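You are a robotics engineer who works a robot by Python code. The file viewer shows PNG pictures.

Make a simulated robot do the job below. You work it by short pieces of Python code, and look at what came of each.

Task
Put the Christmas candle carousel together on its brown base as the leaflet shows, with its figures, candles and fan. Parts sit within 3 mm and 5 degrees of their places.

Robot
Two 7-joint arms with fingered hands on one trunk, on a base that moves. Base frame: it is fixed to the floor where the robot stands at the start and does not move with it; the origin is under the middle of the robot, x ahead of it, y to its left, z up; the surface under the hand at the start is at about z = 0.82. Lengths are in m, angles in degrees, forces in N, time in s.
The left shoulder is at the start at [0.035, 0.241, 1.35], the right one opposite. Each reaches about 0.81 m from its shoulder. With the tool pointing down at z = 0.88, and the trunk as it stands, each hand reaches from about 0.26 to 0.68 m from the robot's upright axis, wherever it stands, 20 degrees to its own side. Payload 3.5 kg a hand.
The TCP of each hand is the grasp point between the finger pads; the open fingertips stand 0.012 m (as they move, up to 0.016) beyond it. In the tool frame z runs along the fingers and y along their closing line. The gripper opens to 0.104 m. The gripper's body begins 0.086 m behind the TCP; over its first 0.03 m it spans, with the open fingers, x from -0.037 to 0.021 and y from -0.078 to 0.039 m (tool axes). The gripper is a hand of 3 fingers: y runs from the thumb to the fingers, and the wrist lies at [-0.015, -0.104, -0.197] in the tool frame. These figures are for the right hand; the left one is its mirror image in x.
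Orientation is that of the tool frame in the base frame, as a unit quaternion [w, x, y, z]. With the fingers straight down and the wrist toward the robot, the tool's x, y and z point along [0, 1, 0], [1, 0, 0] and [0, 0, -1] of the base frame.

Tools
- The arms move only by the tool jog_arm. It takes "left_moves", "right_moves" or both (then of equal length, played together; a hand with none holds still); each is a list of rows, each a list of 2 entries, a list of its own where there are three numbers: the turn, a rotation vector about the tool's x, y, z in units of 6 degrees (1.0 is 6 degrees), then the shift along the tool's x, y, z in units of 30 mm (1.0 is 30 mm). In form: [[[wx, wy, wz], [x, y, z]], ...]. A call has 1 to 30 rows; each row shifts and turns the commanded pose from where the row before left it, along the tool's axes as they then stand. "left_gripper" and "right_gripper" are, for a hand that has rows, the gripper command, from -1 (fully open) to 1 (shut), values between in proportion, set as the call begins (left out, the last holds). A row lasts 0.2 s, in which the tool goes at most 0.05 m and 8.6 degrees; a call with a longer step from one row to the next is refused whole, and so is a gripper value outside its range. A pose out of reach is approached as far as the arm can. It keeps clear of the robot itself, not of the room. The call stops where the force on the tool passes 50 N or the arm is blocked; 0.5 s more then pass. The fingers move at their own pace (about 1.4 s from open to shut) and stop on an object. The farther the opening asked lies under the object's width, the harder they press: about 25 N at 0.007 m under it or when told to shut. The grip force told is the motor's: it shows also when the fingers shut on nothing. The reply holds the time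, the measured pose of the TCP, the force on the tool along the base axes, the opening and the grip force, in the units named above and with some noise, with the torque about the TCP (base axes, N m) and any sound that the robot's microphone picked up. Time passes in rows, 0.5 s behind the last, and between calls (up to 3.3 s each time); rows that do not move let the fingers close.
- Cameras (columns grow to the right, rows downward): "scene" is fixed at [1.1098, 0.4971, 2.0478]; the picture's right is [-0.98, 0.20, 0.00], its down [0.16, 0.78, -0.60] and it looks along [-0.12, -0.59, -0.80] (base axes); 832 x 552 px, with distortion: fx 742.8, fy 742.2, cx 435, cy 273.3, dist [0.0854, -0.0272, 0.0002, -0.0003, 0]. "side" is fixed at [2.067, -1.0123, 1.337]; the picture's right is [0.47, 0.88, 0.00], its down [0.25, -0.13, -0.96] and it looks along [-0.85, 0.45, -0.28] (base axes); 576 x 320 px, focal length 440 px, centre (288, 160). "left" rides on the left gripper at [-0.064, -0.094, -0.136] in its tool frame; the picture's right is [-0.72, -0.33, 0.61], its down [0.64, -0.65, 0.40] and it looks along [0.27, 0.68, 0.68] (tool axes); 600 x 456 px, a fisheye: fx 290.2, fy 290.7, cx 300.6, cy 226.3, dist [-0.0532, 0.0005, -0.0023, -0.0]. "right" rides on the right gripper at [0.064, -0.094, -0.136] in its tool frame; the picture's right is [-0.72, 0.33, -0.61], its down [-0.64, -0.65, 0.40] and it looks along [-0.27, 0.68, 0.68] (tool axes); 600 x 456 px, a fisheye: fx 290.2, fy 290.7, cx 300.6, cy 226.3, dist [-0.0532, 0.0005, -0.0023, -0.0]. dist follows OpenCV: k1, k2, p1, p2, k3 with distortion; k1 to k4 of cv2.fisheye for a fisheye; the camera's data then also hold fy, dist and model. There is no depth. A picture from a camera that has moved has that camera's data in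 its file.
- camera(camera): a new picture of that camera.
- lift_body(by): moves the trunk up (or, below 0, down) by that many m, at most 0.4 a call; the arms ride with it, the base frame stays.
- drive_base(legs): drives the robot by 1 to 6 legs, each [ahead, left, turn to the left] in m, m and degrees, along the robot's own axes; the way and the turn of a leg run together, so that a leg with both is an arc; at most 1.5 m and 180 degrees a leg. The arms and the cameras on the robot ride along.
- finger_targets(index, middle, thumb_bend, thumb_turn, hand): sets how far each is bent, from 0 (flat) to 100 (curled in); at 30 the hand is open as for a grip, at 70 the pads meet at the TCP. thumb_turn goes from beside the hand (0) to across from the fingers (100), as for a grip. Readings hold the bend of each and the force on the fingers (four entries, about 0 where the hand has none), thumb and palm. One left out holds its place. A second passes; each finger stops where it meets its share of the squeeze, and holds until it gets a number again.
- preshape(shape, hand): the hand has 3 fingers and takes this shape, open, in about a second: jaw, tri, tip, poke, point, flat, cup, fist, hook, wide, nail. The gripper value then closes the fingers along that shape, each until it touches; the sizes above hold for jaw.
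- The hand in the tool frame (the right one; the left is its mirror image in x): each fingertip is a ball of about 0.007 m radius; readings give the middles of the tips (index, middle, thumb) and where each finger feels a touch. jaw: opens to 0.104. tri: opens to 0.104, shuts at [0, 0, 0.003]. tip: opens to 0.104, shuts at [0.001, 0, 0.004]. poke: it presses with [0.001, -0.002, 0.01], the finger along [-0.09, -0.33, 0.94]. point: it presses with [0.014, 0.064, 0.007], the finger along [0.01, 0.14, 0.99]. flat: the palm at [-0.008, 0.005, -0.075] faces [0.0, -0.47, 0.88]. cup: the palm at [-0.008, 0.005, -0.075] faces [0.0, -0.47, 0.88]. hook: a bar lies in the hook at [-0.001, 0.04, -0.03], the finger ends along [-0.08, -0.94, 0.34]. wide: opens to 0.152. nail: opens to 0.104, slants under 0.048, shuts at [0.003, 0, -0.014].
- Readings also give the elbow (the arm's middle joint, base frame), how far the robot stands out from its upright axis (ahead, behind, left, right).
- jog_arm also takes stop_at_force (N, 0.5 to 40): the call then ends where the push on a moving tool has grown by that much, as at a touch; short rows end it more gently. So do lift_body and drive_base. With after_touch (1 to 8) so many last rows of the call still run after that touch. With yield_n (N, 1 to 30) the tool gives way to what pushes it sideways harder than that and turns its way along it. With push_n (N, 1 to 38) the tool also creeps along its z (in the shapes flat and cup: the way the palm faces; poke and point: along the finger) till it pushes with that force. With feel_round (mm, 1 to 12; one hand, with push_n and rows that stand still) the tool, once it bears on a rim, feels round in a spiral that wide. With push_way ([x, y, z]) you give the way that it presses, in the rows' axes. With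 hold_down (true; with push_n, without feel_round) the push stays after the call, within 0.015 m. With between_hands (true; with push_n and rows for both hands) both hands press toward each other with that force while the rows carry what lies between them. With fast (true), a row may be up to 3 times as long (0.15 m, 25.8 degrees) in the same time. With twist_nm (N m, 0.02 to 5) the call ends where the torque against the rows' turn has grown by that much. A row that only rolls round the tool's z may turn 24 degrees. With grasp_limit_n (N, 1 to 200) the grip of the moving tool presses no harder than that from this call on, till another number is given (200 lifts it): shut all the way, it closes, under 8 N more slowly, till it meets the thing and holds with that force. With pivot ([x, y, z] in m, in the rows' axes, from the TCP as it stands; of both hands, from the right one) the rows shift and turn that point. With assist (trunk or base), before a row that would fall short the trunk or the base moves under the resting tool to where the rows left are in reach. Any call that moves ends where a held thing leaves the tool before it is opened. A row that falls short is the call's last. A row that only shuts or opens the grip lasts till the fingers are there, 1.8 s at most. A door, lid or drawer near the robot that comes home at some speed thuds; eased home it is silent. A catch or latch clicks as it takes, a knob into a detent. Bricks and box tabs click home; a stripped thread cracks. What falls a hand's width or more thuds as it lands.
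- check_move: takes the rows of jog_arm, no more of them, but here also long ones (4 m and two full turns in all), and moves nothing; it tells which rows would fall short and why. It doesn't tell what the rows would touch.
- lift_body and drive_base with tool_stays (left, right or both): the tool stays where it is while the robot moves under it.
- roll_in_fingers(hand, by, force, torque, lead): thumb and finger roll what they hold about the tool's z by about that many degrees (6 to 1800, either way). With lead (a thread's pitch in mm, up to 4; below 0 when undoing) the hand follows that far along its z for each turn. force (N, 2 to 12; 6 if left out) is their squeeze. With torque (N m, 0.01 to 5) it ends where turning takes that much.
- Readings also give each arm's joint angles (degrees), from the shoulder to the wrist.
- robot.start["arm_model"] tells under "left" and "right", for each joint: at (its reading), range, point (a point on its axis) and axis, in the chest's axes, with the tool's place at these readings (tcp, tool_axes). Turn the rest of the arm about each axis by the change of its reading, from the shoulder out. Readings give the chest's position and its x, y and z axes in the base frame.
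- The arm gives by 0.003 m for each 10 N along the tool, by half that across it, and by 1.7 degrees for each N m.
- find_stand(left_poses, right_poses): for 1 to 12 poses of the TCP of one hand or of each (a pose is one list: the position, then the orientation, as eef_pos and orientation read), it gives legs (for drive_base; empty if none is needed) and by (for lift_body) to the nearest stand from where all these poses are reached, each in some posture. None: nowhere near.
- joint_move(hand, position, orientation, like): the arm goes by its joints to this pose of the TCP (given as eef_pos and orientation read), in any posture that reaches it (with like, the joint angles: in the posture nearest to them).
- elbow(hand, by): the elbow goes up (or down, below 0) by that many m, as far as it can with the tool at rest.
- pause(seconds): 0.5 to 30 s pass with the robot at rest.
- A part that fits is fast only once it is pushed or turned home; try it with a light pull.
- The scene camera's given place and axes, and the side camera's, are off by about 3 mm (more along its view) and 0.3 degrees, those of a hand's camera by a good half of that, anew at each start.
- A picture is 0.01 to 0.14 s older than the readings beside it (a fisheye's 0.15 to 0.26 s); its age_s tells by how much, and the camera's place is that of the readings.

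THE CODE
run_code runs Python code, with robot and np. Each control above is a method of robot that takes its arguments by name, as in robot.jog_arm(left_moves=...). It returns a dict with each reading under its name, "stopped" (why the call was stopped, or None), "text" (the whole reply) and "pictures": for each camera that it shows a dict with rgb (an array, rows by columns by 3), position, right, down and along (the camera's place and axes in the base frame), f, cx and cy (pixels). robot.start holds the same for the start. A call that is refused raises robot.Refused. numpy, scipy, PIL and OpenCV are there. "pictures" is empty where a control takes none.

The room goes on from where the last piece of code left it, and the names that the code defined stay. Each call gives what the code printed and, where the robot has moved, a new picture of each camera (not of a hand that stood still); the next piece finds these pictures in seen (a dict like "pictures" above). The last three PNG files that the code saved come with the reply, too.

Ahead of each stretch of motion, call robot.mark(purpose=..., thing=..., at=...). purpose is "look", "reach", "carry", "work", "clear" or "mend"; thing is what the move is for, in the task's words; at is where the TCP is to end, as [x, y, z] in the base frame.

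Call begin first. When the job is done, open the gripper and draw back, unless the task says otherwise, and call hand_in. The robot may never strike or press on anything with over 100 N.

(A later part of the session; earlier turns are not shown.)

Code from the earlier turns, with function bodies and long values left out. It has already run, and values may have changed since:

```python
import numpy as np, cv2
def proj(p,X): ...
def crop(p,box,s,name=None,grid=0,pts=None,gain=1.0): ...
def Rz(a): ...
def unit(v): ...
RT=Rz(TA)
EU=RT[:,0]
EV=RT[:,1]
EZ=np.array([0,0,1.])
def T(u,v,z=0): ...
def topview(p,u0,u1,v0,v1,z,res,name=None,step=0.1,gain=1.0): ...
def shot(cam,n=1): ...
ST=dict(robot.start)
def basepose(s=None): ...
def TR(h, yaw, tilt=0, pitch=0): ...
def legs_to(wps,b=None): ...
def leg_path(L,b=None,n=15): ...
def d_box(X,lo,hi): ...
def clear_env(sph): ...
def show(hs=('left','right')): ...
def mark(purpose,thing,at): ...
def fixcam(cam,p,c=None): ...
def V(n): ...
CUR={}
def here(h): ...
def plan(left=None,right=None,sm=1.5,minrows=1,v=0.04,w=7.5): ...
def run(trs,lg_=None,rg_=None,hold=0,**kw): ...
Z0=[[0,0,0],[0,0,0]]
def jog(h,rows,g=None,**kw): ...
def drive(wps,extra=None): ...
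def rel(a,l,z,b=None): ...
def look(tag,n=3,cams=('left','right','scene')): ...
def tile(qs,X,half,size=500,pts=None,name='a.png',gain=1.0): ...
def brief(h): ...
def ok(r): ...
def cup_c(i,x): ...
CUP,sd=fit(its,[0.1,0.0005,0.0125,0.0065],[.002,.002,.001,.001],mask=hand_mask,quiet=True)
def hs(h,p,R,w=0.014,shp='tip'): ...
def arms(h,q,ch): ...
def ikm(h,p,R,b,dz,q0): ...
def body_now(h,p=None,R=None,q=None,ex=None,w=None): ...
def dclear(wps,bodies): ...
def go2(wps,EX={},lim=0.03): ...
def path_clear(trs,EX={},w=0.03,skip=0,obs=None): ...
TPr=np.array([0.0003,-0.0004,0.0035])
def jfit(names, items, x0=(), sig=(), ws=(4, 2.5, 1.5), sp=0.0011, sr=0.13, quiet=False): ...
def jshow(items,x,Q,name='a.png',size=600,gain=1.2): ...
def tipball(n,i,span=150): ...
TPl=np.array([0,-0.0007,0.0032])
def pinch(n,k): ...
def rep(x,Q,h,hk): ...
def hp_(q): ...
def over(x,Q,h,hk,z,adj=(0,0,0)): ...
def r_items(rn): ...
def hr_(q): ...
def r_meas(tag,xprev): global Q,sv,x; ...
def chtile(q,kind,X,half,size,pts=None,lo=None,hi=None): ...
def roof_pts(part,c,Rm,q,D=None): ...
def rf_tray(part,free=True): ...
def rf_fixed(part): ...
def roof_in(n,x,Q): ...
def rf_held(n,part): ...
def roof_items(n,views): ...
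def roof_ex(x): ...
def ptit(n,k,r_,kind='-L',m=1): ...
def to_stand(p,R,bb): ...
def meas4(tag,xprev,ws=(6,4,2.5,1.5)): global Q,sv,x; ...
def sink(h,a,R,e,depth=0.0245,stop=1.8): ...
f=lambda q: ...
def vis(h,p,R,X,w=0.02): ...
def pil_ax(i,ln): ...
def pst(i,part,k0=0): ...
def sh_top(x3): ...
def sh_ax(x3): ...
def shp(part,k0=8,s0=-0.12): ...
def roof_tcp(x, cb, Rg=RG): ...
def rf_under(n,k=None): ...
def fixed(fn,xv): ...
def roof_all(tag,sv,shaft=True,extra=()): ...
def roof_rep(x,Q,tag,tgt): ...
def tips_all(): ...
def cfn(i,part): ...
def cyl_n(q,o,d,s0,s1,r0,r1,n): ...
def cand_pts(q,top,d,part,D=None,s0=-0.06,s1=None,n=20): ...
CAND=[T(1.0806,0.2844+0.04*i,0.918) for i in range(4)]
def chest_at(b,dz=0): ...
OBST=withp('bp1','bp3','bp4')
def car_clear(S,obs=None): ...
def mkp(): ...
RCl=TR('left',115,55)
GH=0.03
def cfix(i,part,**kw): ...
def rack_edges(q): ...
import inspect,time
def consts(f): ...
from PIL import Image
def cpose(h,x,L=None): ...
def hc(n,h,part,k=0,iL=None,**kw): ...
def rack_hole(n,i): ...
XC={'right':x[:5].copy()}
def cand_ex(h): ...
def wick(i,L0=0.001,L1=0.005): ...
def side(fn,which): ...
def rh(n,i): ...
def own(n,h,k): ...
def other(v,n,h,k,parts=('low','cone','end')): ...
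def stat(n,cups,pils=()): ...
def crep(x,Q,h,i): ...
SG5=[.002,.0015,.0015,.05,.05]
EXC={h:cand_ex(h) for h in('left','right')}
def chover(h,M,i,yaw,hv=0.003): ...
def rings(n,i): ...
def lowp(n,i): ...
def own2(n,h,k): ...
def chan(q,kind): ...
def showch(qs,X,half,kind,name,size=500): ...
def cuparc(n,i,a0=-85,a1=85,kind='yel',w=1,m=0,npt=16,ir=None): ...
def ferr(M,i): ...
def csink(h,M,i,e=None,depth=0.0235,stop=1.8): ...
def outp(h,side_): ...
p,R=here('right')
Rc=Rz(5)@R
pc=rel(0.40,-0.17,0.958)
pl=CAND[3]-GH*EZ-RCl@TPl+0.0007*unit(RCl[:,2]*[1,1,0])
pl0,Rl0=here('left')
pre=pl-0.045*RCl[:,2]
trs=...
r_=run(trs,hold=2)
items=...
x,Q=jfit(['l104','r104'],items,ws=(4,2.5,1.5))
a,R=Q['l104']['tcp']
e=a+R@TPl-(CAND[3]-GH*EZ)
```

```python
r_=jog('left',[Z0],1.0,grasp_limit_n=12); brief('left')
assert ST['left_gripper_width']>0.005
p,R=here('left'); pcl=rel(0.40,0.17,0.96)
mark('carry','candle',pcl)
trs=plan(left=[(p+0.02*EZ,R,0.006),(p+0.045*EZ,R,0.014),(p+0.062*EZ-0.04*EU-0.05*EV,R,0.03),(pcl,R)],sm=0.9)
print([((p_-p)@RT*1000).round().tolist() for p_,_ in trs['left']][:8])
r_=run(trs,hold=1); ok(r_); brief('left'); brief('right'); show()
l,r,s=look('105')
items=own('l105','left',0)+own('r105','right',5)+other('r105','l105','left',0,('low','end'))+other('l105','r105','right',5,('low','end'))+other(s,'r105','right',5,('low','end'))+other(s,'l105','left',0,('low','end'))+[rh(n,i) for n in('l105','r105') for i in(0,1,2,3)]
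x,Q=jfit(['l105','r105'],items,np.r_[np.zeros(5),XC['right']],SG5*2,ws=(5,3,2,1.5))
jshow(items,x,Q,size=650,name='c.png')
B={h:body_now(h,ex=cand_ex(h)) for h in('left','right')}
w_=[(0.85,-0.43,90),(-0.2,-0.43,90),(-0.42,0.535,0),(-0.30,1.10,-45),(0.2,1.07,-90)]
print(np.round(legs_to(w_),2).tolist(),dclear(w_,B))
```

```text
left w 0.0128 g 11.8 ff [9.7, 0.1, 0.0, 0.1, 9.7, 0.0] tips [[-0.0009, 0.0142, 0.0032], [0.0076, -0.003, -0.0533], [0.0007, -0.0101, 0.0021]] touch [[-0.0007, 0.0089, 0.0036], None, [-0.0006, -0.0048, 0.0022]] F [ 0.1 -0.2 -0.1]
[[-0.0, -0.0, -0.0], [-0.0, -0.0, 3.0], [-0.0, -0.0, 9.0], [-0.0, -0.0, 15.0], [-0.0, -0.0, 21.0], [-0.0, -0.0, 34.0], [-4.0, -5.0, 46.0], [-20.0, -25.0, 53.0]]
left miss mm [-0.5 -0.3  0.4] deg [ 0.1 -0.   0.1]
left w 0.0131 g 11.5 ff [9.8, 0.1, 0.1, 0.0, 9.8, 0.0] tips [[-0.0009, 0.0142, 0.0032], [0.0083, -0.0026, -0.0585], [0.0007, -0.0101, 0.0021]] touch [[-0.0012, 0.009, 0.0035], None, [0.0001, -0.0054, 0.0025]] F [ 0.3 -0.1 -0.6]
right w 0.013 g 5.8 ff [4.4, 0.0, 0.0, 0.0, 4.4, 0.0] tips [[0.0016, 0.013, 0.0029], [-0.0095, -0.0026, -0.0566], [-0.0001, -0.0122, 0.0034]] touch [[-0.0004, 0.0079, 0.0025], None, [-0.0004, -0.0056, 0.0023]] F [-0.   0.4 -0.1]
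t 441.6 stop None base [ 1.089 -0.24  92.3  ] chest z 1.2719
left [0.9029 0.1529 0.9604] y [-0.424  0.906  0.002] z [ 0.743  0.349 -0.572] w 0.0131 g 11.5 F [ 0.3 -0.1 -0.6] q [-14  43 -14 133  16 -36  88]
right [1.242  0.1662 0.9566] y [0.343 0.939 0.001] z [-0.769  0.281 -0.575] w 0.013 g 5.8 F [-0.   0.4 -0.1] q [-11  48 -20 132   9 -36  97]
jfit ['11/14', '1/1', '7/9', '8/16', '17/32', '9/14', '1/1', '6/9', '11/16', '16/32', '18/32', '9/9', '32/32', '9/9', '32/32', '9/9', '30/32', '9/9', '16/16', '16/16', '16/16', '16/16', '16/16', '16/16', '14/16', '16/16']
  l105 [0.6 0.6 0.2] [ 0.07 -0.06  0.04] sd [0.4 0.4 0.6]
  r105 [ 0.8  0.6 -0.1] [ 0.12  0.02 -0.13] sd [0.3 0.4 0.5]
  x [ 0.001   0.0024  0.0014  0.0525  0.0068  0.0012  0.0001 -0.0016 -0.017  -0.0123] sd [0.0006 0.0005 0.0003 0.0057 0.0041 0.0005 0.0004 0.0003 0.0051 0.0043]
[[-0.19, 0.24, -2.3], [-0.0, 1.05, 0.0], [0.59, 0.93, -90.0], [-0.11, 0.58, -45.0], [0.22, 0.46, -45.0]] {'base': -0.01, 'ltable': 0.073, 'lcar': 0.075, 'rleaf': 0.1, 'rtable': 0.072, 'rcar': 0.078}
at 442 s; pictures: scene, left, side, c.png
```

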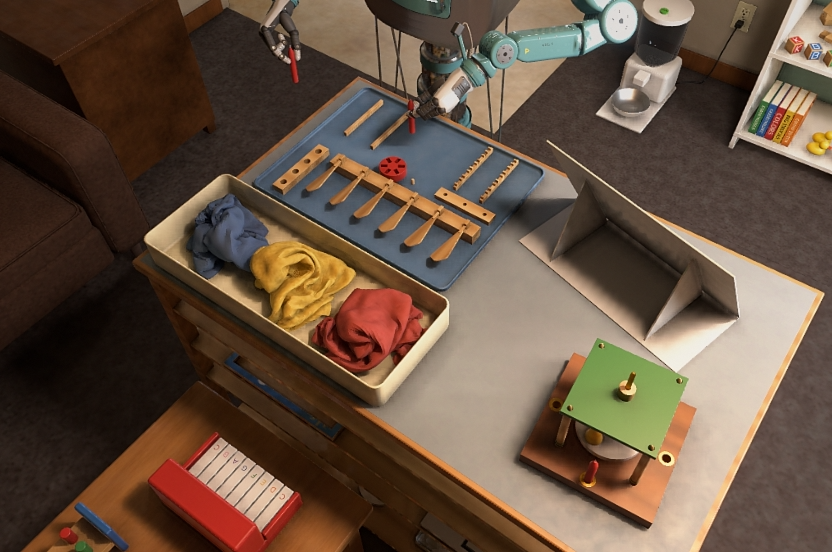

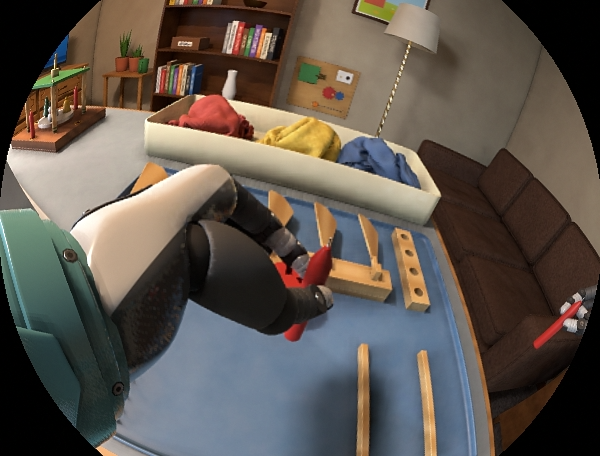

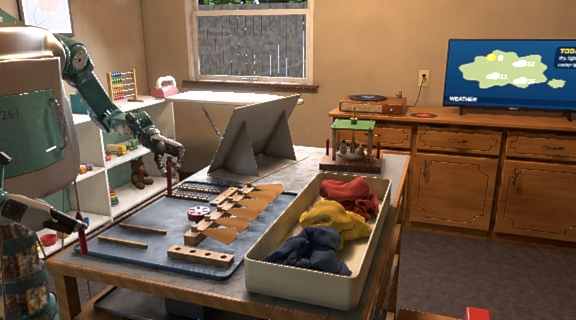

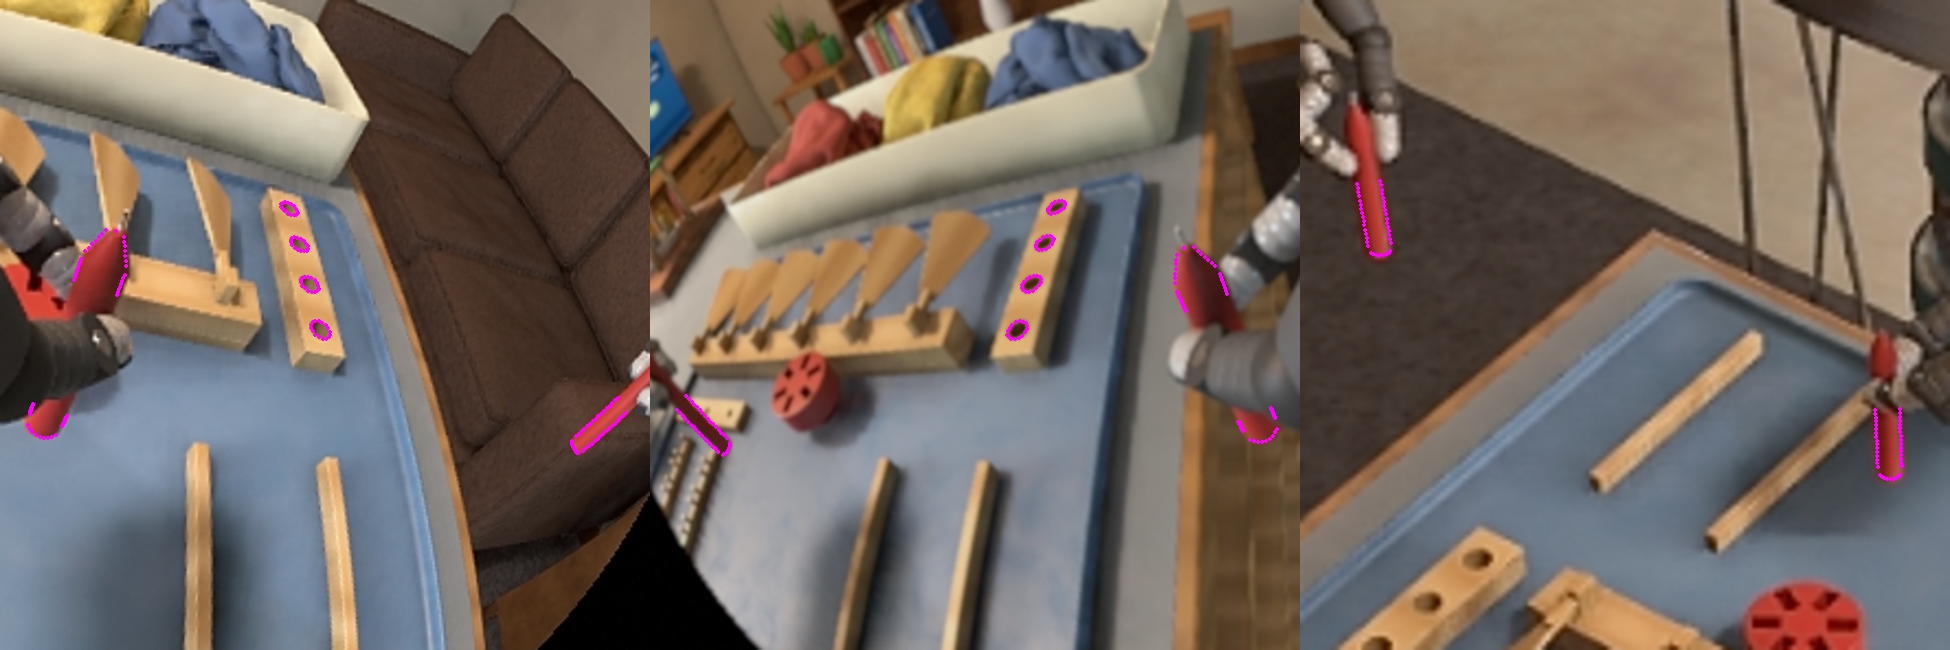

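```python
XC['left']=x[:5].copy(); XC['right']=x[5:].copy(); EXC={h:cand_ex(h) for h in('left','right')}
for w_ in ([(0.85,-0.43,90),(-0.2,-0.43,90),(-0.40,0.535,0),(0.2,1.09,-90)],[(0.85,-0.43,90),(-0.2,-0.43,90),(-0.42,0.6,0),(0.2,1.10,-90)],[(0.85,-0.43,90),(-0.2,-0.43,90),(-0.44,0.535,0),(0.18,1.12,-90)]):
    P_=np.array(leg_path(legs_to(w_),None,25)); d_=np.array([d_box(np.r_[b[:2],0],[0,0,0],[1.19,.745,1])-0.25 for b in P_])
    print(np.round(legs_to(w_),2).tolist(),dclear(w_,B),'base later',d_[10:].min().round(3),'umin',P_[:,0].min().round(2),'vmax',P_[:,1].max().round(2))
print({k:v for k,v in ST.items() if 'stands' in k or 'out' in k})
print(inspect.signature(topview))
sd_=fixcam('side',shot('side',3))
pts=np.array([T(u_,v_,0) for u_ in(-0.7,-0.4,-0.1,0.2,0.5) for v_ in(0.8,1.1,1.4)])
for nm,q in(('a.png',V('l100') if callable(V) else None),('b.png',sd_)):
    crop(q,(0,0,q['rgb'].shape[1],q['rgb'].shape[0]),2.2,None,0,proj(q,pts),1.5).save(nm)
```

```text
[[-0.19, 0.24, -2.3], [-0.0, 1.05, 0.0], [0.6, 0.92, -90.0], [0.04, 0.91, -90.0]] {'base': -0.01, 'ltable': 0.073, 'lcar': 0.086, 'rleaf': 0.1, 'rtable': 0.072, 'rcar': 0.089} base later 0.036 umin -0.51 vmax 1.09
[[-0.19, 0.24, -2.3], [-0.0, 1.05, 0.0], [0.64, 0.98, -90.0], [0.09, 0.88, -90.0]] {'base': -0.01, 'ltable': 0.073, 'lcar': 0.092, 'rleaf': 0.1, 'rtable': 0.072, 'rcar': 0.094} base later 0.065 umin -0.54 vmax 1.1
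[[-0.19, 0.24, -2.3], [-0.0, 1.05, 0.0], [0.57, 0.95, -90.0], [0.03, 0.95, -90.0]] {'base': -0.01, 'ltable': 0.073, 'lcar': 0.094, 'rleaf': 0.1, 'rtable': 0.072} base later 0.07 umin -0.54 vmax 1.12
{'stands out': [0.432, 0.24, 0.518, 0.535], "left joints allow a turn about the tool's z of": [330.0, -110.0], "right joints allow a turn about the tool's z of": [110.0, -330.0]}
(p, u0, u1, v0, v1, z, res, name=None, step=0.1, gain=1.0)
at 442 s; pictures: a.png, b.png
```

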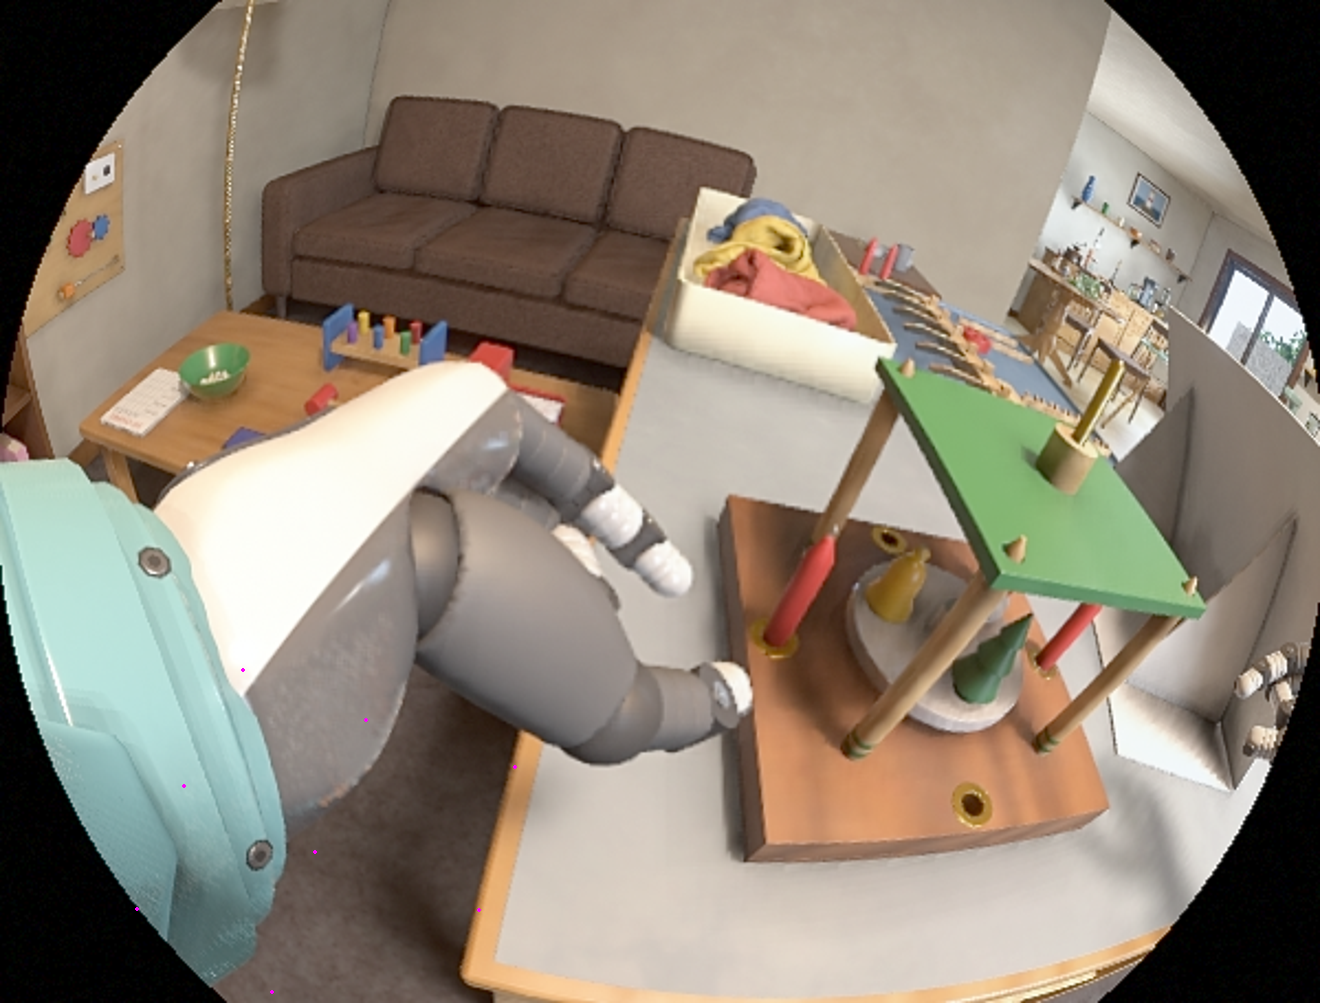

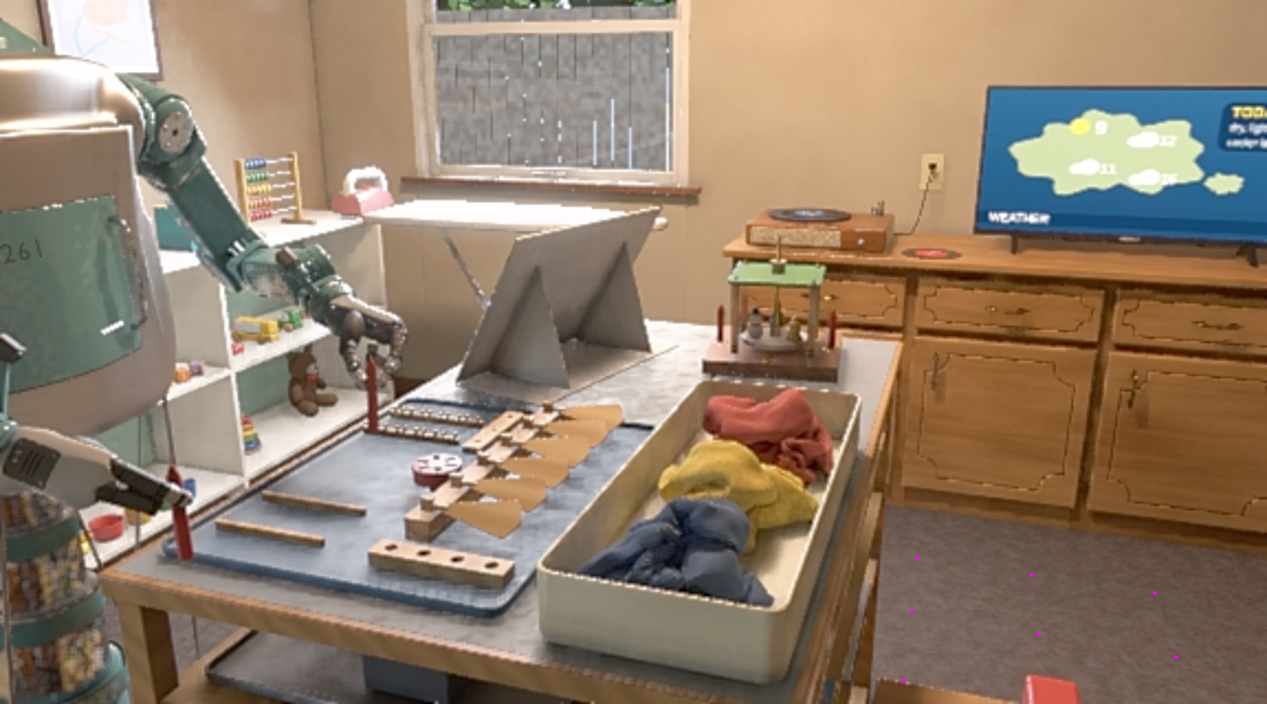

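```python
mark('carry','candles',cup_c(0,CUP)+0.065*EZ)
r_=drive([(0.85,-0.43,90),(-0.2,-0.43,90),(-0.41,0.58,0)]); ok(r_); print(basepose()); brief('left'); brief('right')
go2([(0.19,1.09,-90)],EXC); show(); brief('left'); brief('right')
l,r,s=look('106')
items=own('l106','left',0)+own('r106','right',5)+other('r106','l106','left',0,('low','end'))+other('l106','r106','right',5,('low','end'))+[cuparc('l106',0,-170,170),cuparc('r106',2,-170,170),cuparc('l106',1,-100,100),cuparc('r106',1,-100,100),lowp('l106',1),lowp('r106',2),lowp('l106',0),lowp('r106',3)]
x,Q=jfit(['l106','r106'],items,np.r_[XC['left'],XC['right']],SG5*2,ws=(5,3,2,1.5))
ML=crep(x,Q,'left',0); MR=crep(x,Q,'right',2)
jshow(items,x,Q,size=800,name='c.png')
```

```text
{'cut short': 'leg 3'}
[-0.3923  0.5769 -0.3   ]
left w 0.0105 g 11.9 ff [9.4, 0.0, 0.1, 0.0, 9.5, 0.1] tips [[-0.0016, 0.0123, 0.003], [0.0083, -0.0026, -0.0585], [0.0004, -0.0114, 0.0027]] touch [[-0.0015, 0.0083, 0.0042], None, [0.0001, -0.0059, 0.0028]] F [-0.2  0.2  0.2]
right w 0.0095 g 5.3 ff [4.1, 0.0, 0.0, 0.1, 4.0, 0.1] tips [[0.0007, 0.013, 0.004], [-0.0095, -0.0026, -0.0566], [0.0009, -0.0124, 0.0033]] touch [[0.0015, 0.0072, 0.004], None, [-0.0006, -0.0056, 0.0034]] F [ 0.2  0.2 -0.2]
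{'base': 0.043, 'ltable': 0.076, 'lcar': 0.081, 'rtable': 0.073, 'rcar': 0.09}
{'cut short': 'leg 1'}
base [  0.184   1.091 -89.1  ]
t 458.6 stop None base [  0.184   1.091 -89.1  ] chest z 1.2715
left [0.3634 0.6932 0.9611] y [ 0.404 -0.915  0.002] z [-0.75  -0.333 -0.571] w 0.0107 g 12.1 F [ 0.4 -0.3  0. ] q [-14  43 -14 133  16 -36  88]
right [0.0243 0.6885 0.9562] y [-0.368 -0.93   0.001] z [ 0.76  -0.301 -0.576] w 0.0103 g 5.3 F [-0.   0.3  0.5] q [-11  48 -20 132   9 -35  97]
left w 0.0107 g 12.1 ff [9.4, 0.0, 0.0, 0.0, 9.5, 0.1] tips [[-0.0016, 0.0123, 0.003], [0.0083, -0.0026, -0.0585], [0.0004, -0.0114, 0.0027]] touch [[-0.0006, 0.0084, 0.003], None, [-0.0002, -0.0052, 0.0026]] F [ 0.4 -0.3  0. ]
right w 0.0103 g 5.3 ff [4.3, 0.0, 0.0, 0.0, 4.2, 0.1] tips [[0.001, 0.0115, 0.0043], [-0.0095, -0.0026, -0.0566], [0.0009, -0.0124, 0.0033]] touch [[-0.0003, 0.008, 0.003], None, [-0.0008, -0.0059, 0.0028]] F [-0.   0.3  0.5]
jfit ['5/14', '0/1', '6/9', '8/16', '21/32', '7/14', '1/1', '7/9', '5/16', '28/32', '27/32', '9/9', '16/32', '4/9', '7/16', '12/16', '13/16', '16/16', '16/18', '7/18', '18/18', '9/18']
  l106 [ 1.1 -0.5  1.2] [0.09 0.05 0.01] sd [0.5 0.3 0.6]
  r106 [ 1.4 -0.8  0.3] [ 0.09 -0.12 -0.14] sd [0.4 0.5 0.5]
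  x [-0.0006  0.0012 -0.0005  0.0025  0.0036  0.0002  0.0019 -0.0008  0.0206  0.0004] sd [0.0007 0.0006 0.0005 0.01   0.0088 0.0006 0.0005 0.0004 0.0054 0.0041]
left foot-cup mm [ 57.6 148.2  46.4] lean [ 0.2 -0. ] tool [0.0517 0.0003 0.0403] [-0.817  0.002 -0.577]
right foot-cup mm [-77.  163.5  42.6] lean [-0.2 -1.2] tool [-0.0516  0.0002  0.0388] [ 0.819  0.021 -0.573]
at 459 s; pictures: scene, right, left, side, c.png
```

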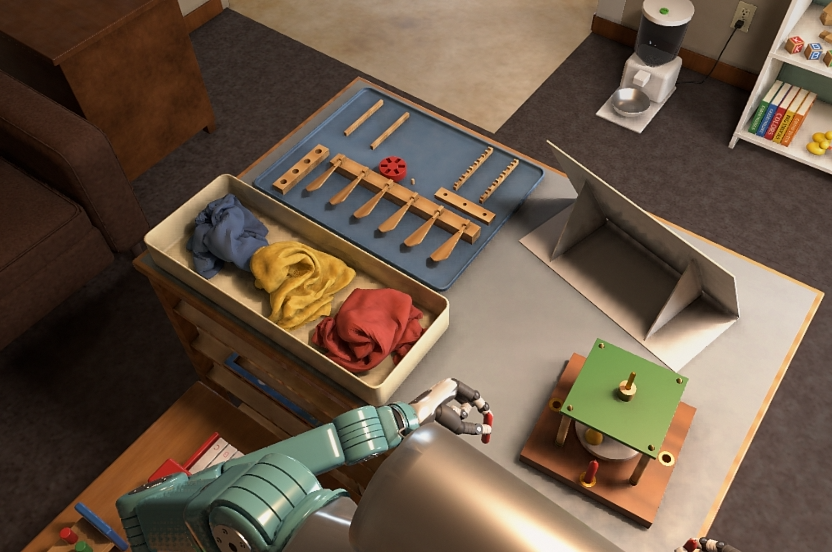

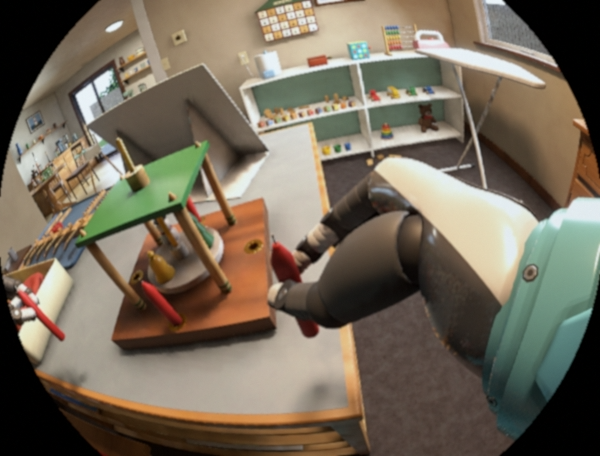

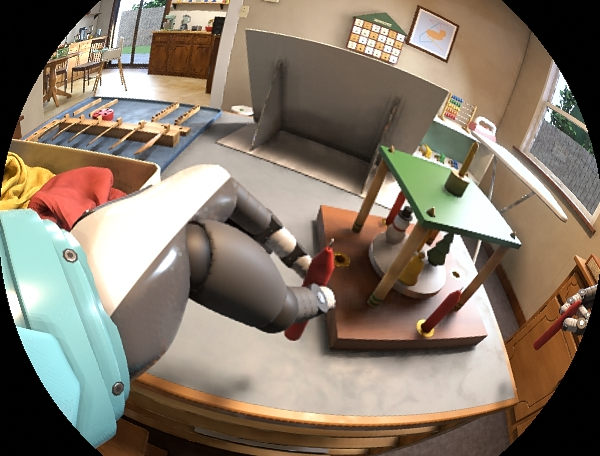

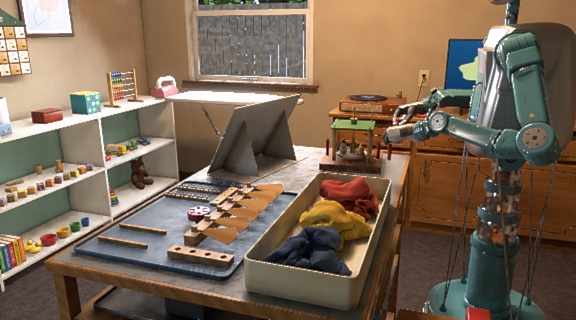

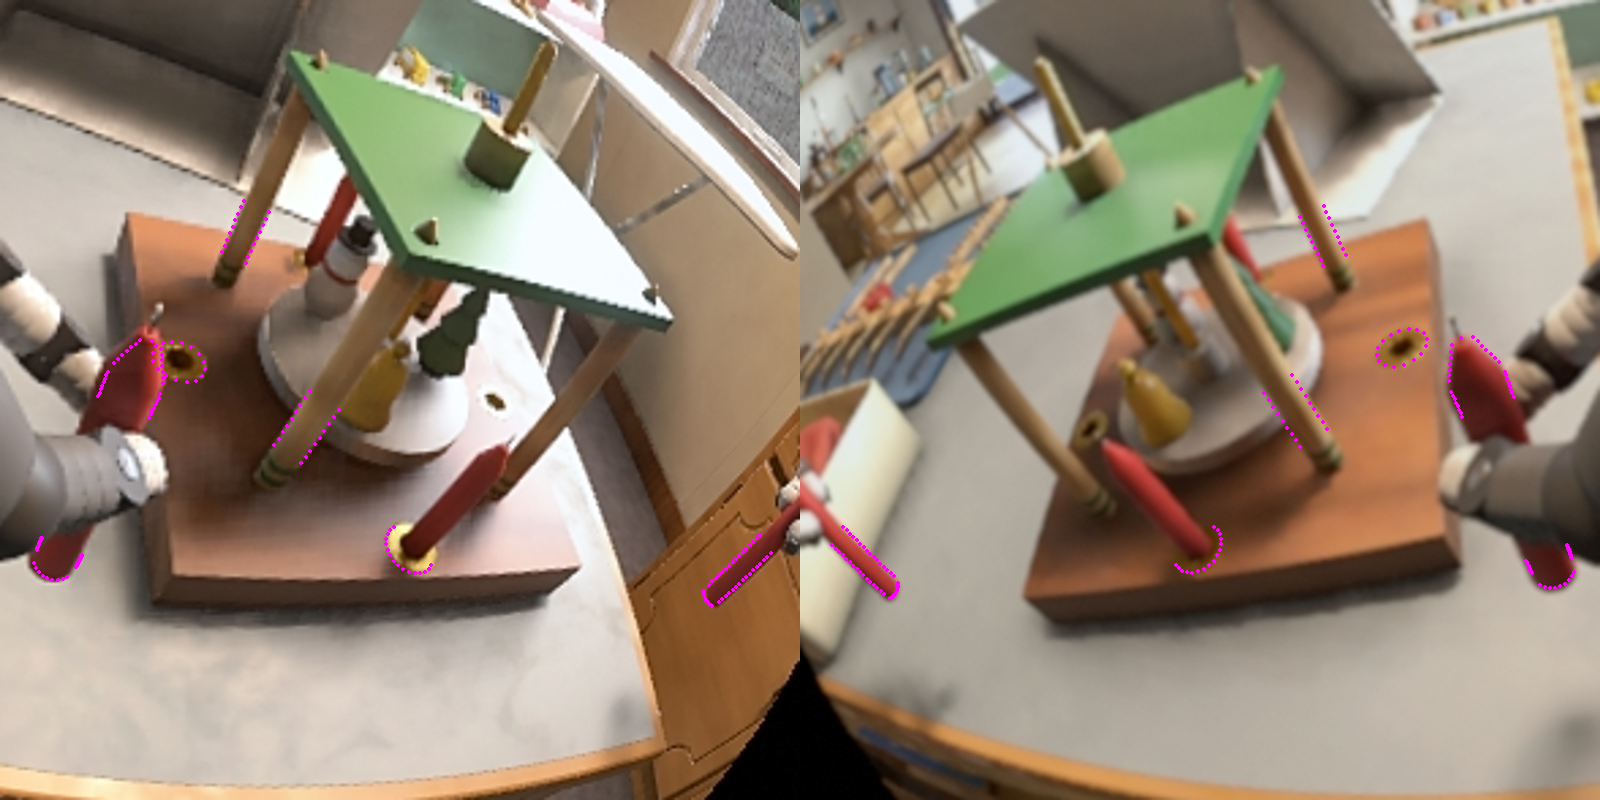

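```python
XC['left']=x[:5].copy(); XC['right']=x[5:].copy()
trs=plan(left=chover('left',ML,0,-66,0.0025),right=chover('right',MR,2,-109,0.0025),sm=1.2)
path_clear(trs,{},0.012)
ob={k:v for k,v in OBST.items() if k!='base'}
path_clear(trs,{h:cand_ex(h) for h in trs},0.012,obs=ob)
```

```text
left ik 0.0000 margin 11 j4 [ 18  26 -30  99  19 -36  79] roof:104 roof:96 roof:79 roof:64 bp2:49 bp2:38 bp2:37 bp2:38 bp2:40 roof:41 bp2:42 bp2:42
right ik 0.0000 margin 12 j4 [ 26  28 -39  94  19 -31  84] roof:113 roof:103 roof:82 roof:65 bp3:46 bp3:32 bp3:30 bp3:32 bp3:35 tree:34 tree:34 tree:34
hands 0.176
left ik 0.0000 margin 11 j4 [ 18  26 -30  99  19 -36  79] table:75 table:73 table:68 roof:59 roof:47 roof:37 roof:31 roof:27 roof:25 roof:25 roof:28 roof:30
right ik 0.0000 margin 12 j4 [ 26  28 -39  94  19 -31  84] table:72 table:70 table:66 roof:58 roof:43 bp3:32 roof:29 roof:27 roof:25 roof:25 roof:28 roof:30
hands 0.176
at 459 s; pictures: none, as the robot has not moved
```

```python
mark('carry','candles',trs['left'][-1][0])
r_=run(trs,hold=2); ok(r_); brief('left'); brief('right')
l,r,s=look('107')
def cit(nl,nr,il,ir_):
    it=own2(nl,'left',0)+own2(nr,'right',5); it[3]=(nl,'RG',side(hc(nl,'left','low',0,s1=-0.083,m=0.001),'R'),0,0.7)
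    return it+[cuparc(nl,il,-15,125,ir=10),cuparc(nr,ir_,-125,60,ir=11)]
items=cit('l107','r107',0,2)+[cuparc('l107',1,-60,60),cuparc('l107',3,-60,100),lowp('l107',1),lowp('l107',0),lowp('r107',2),lowp('r107',3),lowp('r107',1)]
x,Q=jfit(['l107','r107'],items,np.r_[XC['left'],XC['right'],0.0003,0],[.0006,.0007,.0007,.02,.02]*2+[.0004]*2,ws=(4,3,2,1.5))
ML=crep(x,Q,'left',0); MR=crep(x,Q,'right',2)
jshow(items,x,Q,size=800,name='c.png')
jshow([items[i] for i in(1,3,8,5,7,9)],x,Q,size=700,name='d.png')
tile([s],cup_c(0,CUP)+0.015*EZ,0.04,600,name='a.png')
```

```text
left miss mm [-1.   0.6 -0.6] deg [-0.   0.4 -0.2]
right miss mm [0.7 1.1 0. ] deg [ 0.3 -0.1 -0.2]
left w 0.0107 g 12.2 ff [9.5, 0.0, 0.0, 0.0, 9.5, 0.1] tips [[-0.0016, 0.0123, 0.003], [0.0083, -0.0026, -0.0585], [0.0004, -0.0114, 0.0027]] touch [[-0.0018, 0.0079, 0.0032], None, [-0.0001, -0.0056, 0.003]] F [-0.1  0.3 -0.2]
right w 0.0126 g 5.4 ff [4.5, 0.0, 0.0, 0.0, 4.4, 0.0] tips [[0.0013, 0.0121, 0.0027], [-0.0087, -0.0028, -0.0577], [0.0013, -0.0124, 0.002]] touch [[0.0001, 0.0079, 0.0034], None, [0.0003, -0.0059, 0.0019]] F [-0.1 -0.3 -0.2]
jfit ['8/14', '6/9', '8/16', '0/16', '8/14', '2/9', '8/16', '10/32', '16/16', '15/16', '11/16', '10/16', '18/18', '15/18', '17/18', '13/18', '18/18']
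  l107 [-0.7  0.1  1.4] [ 0.11 -0.02 -0.15] sd [0.2 0.1 0.4]
  r107 [ 0.  -0.1  0.5] [-0.17 -0.    0.05] sd [0.1 0.2 0.5]
  x [-0.0006  0.0013 -0.     -0.0068 -0.0157  0.      0.0019 -0.0016  0.0468 -0.0011  0.0009  0.0005] sd [0.0006 0.0005 0.0004 0.0096 0.0077 0.0006 0.0005 0.0003 0.0113 0.0072 0.0002 0.0002]
left foot-cup mm [0.2 0.8 3.1] lean [-0.8 -0.1] tool [0.0527 0.0011 0.0389] [-0.828 -0.007 -0.561]
right foot-cup mm [-0.2  2.2  2.9] lean [-0.7 -1.5] tool [-0.0521 -0.0015  0.0383] [ 0.818  0.047 -0.574]
tile s107 (np.int64(534), np.int64(377)) 13.043
at 461 s; pictures: scene, right, left, side, c.png, d.png, a.png
```

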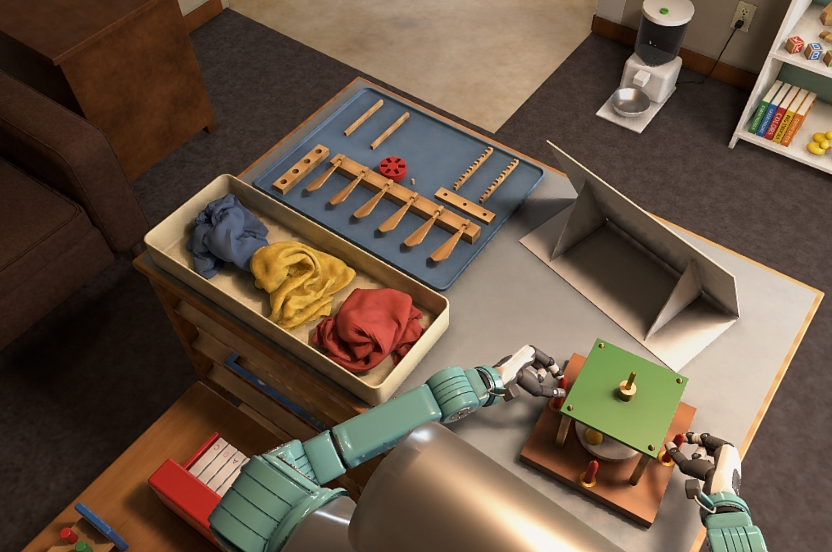

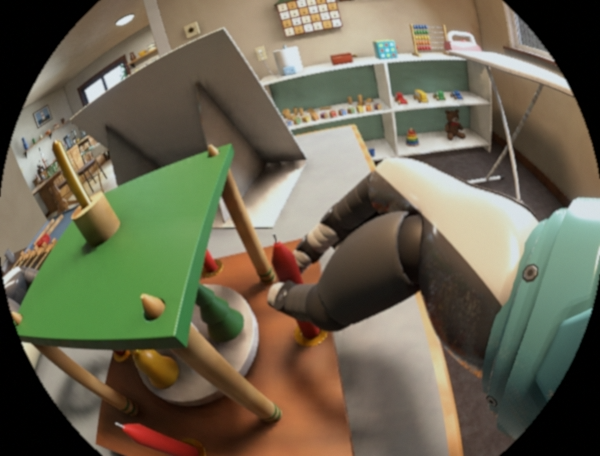

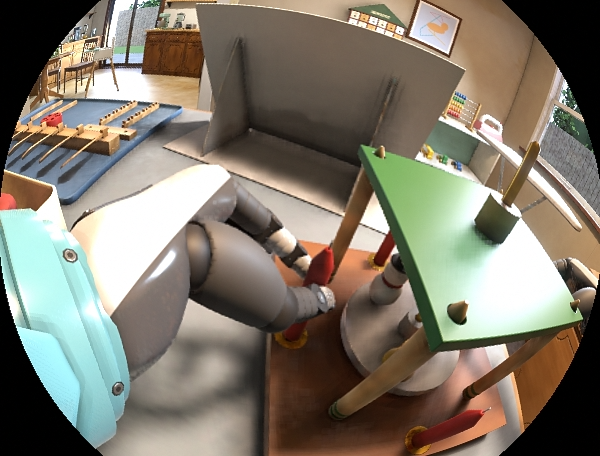

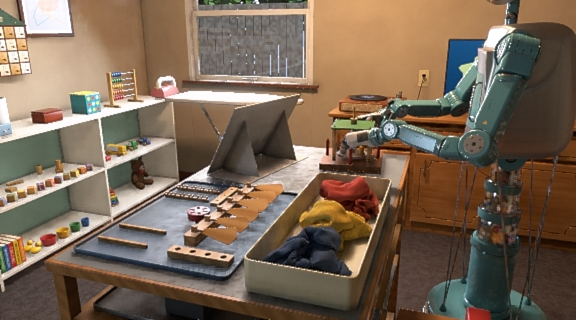

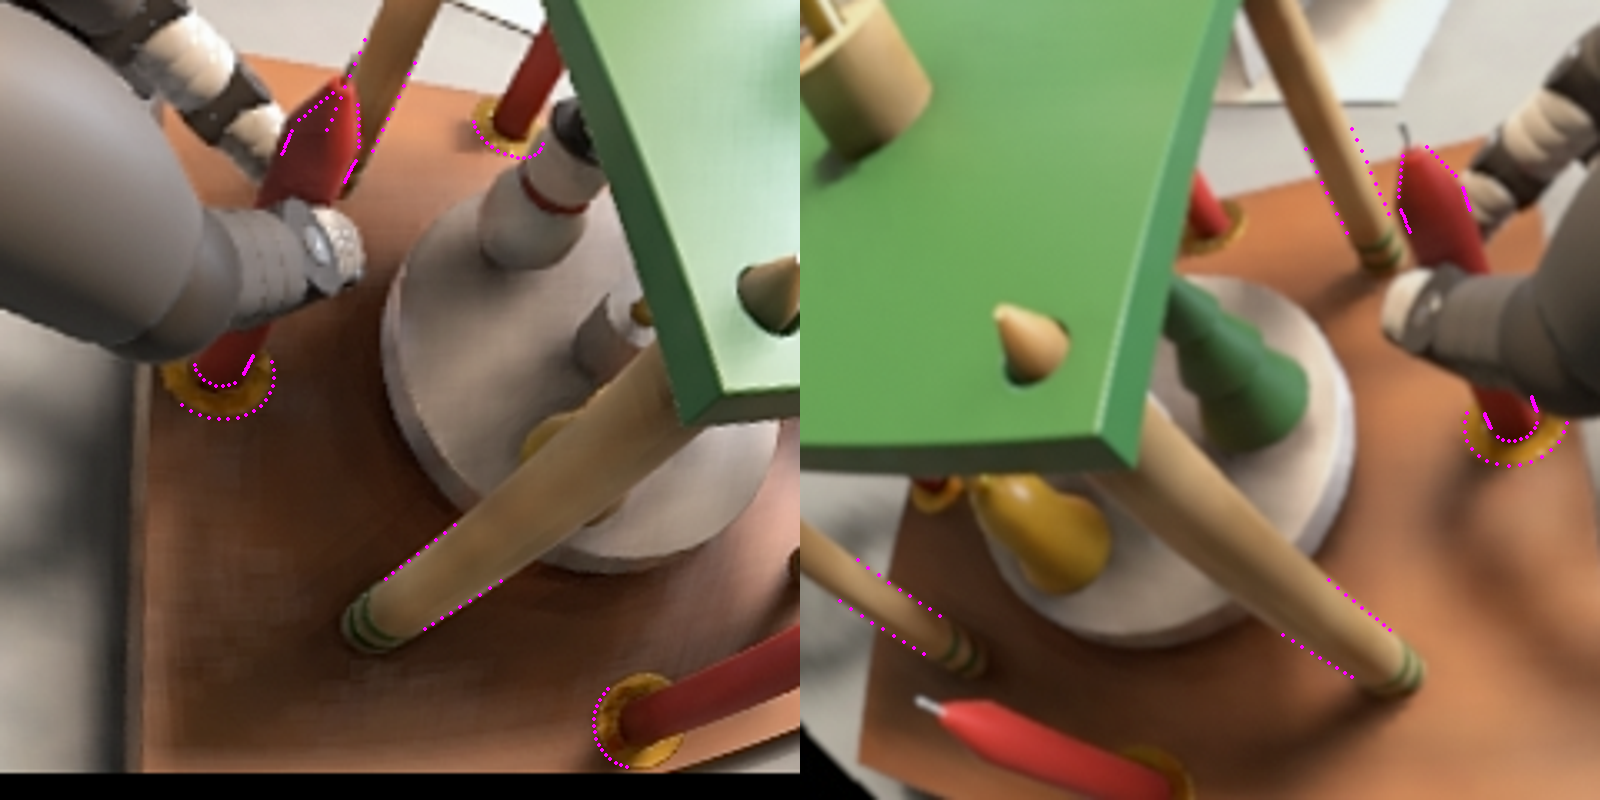

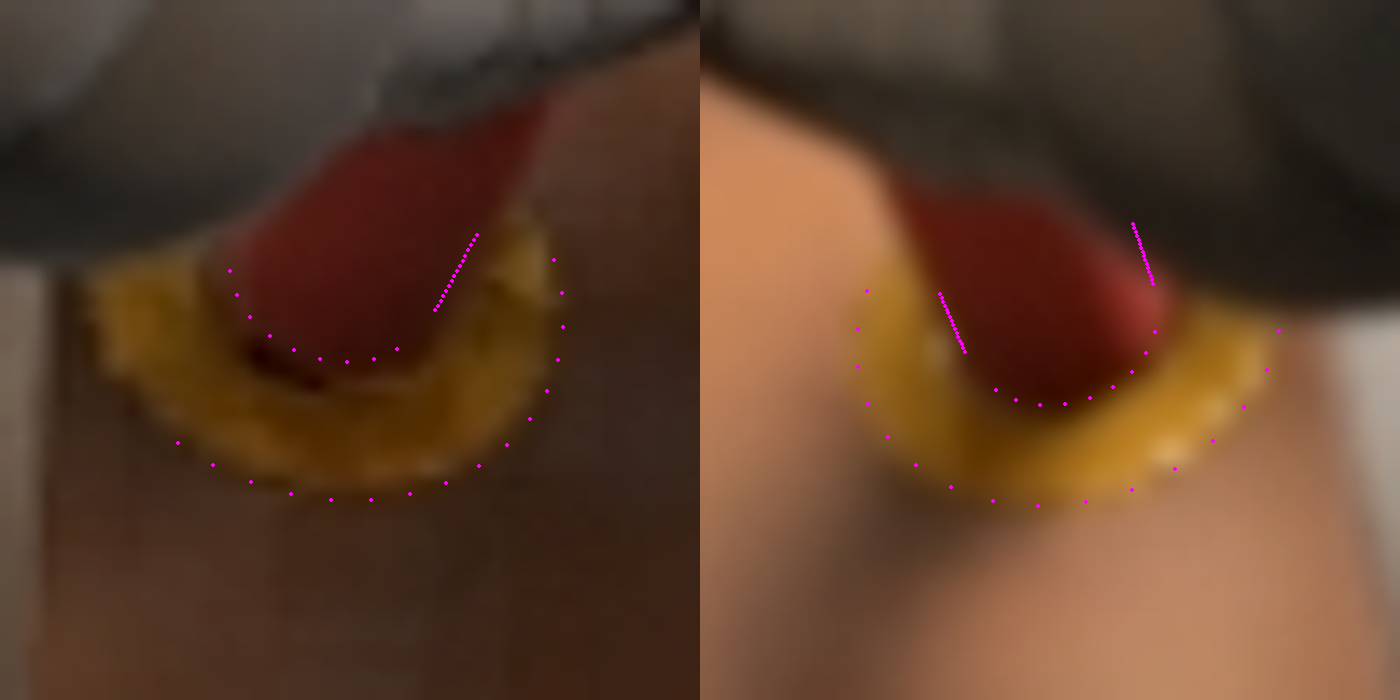

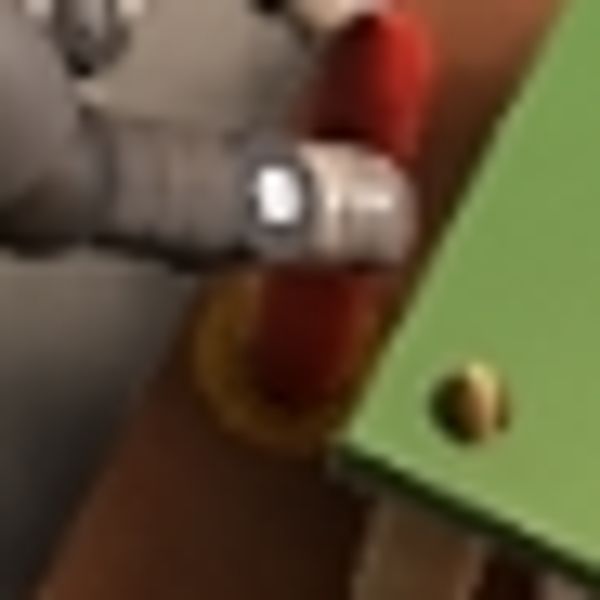

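```python
def own3(n,h,k,ch='red',sd=None):
    low=hc(n,h,'low',k,s1=-0.083,m=0.001)
    return [(n,ch,hc(n,h,'cone',k),0),(n,ch,hc(n,h,'end',k),0),(n,ch,hc(n,h,'up',k,s0=-0.019),0),(n,ch,side(low,'R' if h=='left' else 'L'),0,0.7)]
items=own3('l107','left',0)+own3('r107','right',5)+[cuparc('l107',0,-25,125,ir=10),cuparc('r107',2,-125,50,ir=11)]+[cuparc('l107',1,-60,60),cuparc('l107',3,-60,100),lowp('l107',1),lowp('r107',2),lowp('r107',3),lowp('r107',1)]
x,Q=jfit(['l107','r107'],items,np.r_[XC['left'],XC['right'],0.0003,0],[.0006,.0007,.0007,.02,.02]*2+[.0004]*2,ws=(4,3,2,1.5))
ML=crep(x,Q,'left',0); MR=crep(x,Q,'right',2)
jshow([items[i] for i in(0,1,2,3,8,4,5,6,7,9)],x,Q,size=800,name='d.png',gain=1.8)
showch([l,r,s,s],[cup_c(0,CUP)+0.005*EZ,cup_c(2,CUP)+0.005*EZ]*2,0.025,'red','a.png')
tile([s,r],cup_c(0,CUP)+0.005*EZ,0.03,500,name='b.png',gain=1.8); A_=Image.open('b.png').copy(); tile([s],cup_c(2,CUP)+0.005*EZ,0.03,500,name='b.png',gain=1.5); Image.fromarray(np.hstack([np.array(A_),np.array(Image.open('b.png'))])).save('b.png')
```

```text
jfit ['2/14', '7/9', '16/16', '16/16', '5/14', '9/9', '15/16', '16/16', '15/16', '15/16', '11/16', '10/16', '18/18', '17/18', '12/18', '18/18']
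  l107 [-0.7  0.1  1.3] [ 0.13 -0.01 -0.13] sd [0.3 0.1 0.5]
  r107 [-0.  -0.1  0.5] [-0.17 -0.02  0.04] sd [0.1 0.2 0.5]
  x [-0.0007  0.0014  0.001   0.0026  0.0127  0.      0.0015 -0.0014  0.0436  0.0028  0.0009  0.0004] sd [0.0006 0.0004 0.0004 0.0083 0.0068 0.0006 0.0005 0.0003 0.0088 0.0066 0.0002 0.0002]
left foot-cup mm [-0.8  1.   3. ] lean [0.9 0. ] tool [0.0523 0.0005 0.0396] [-0.812  0.003 -0.584]
right foot-cup mm [-0.3  2.4  2.9] lean [-0.4 -1.4] tool [-0.0521 -0.0016  0.0383] [ 0.82   0.044 -0.571]
tile s107 (np.int64(539), np.int64(386)) 14.706
tile r107 (np.int64(94), np.int64(323)) 10.0
tile s107 (np.int64(648), np.int64(438)) 13.158
at 461 s; pictures: d.png, a.png, b.png
```

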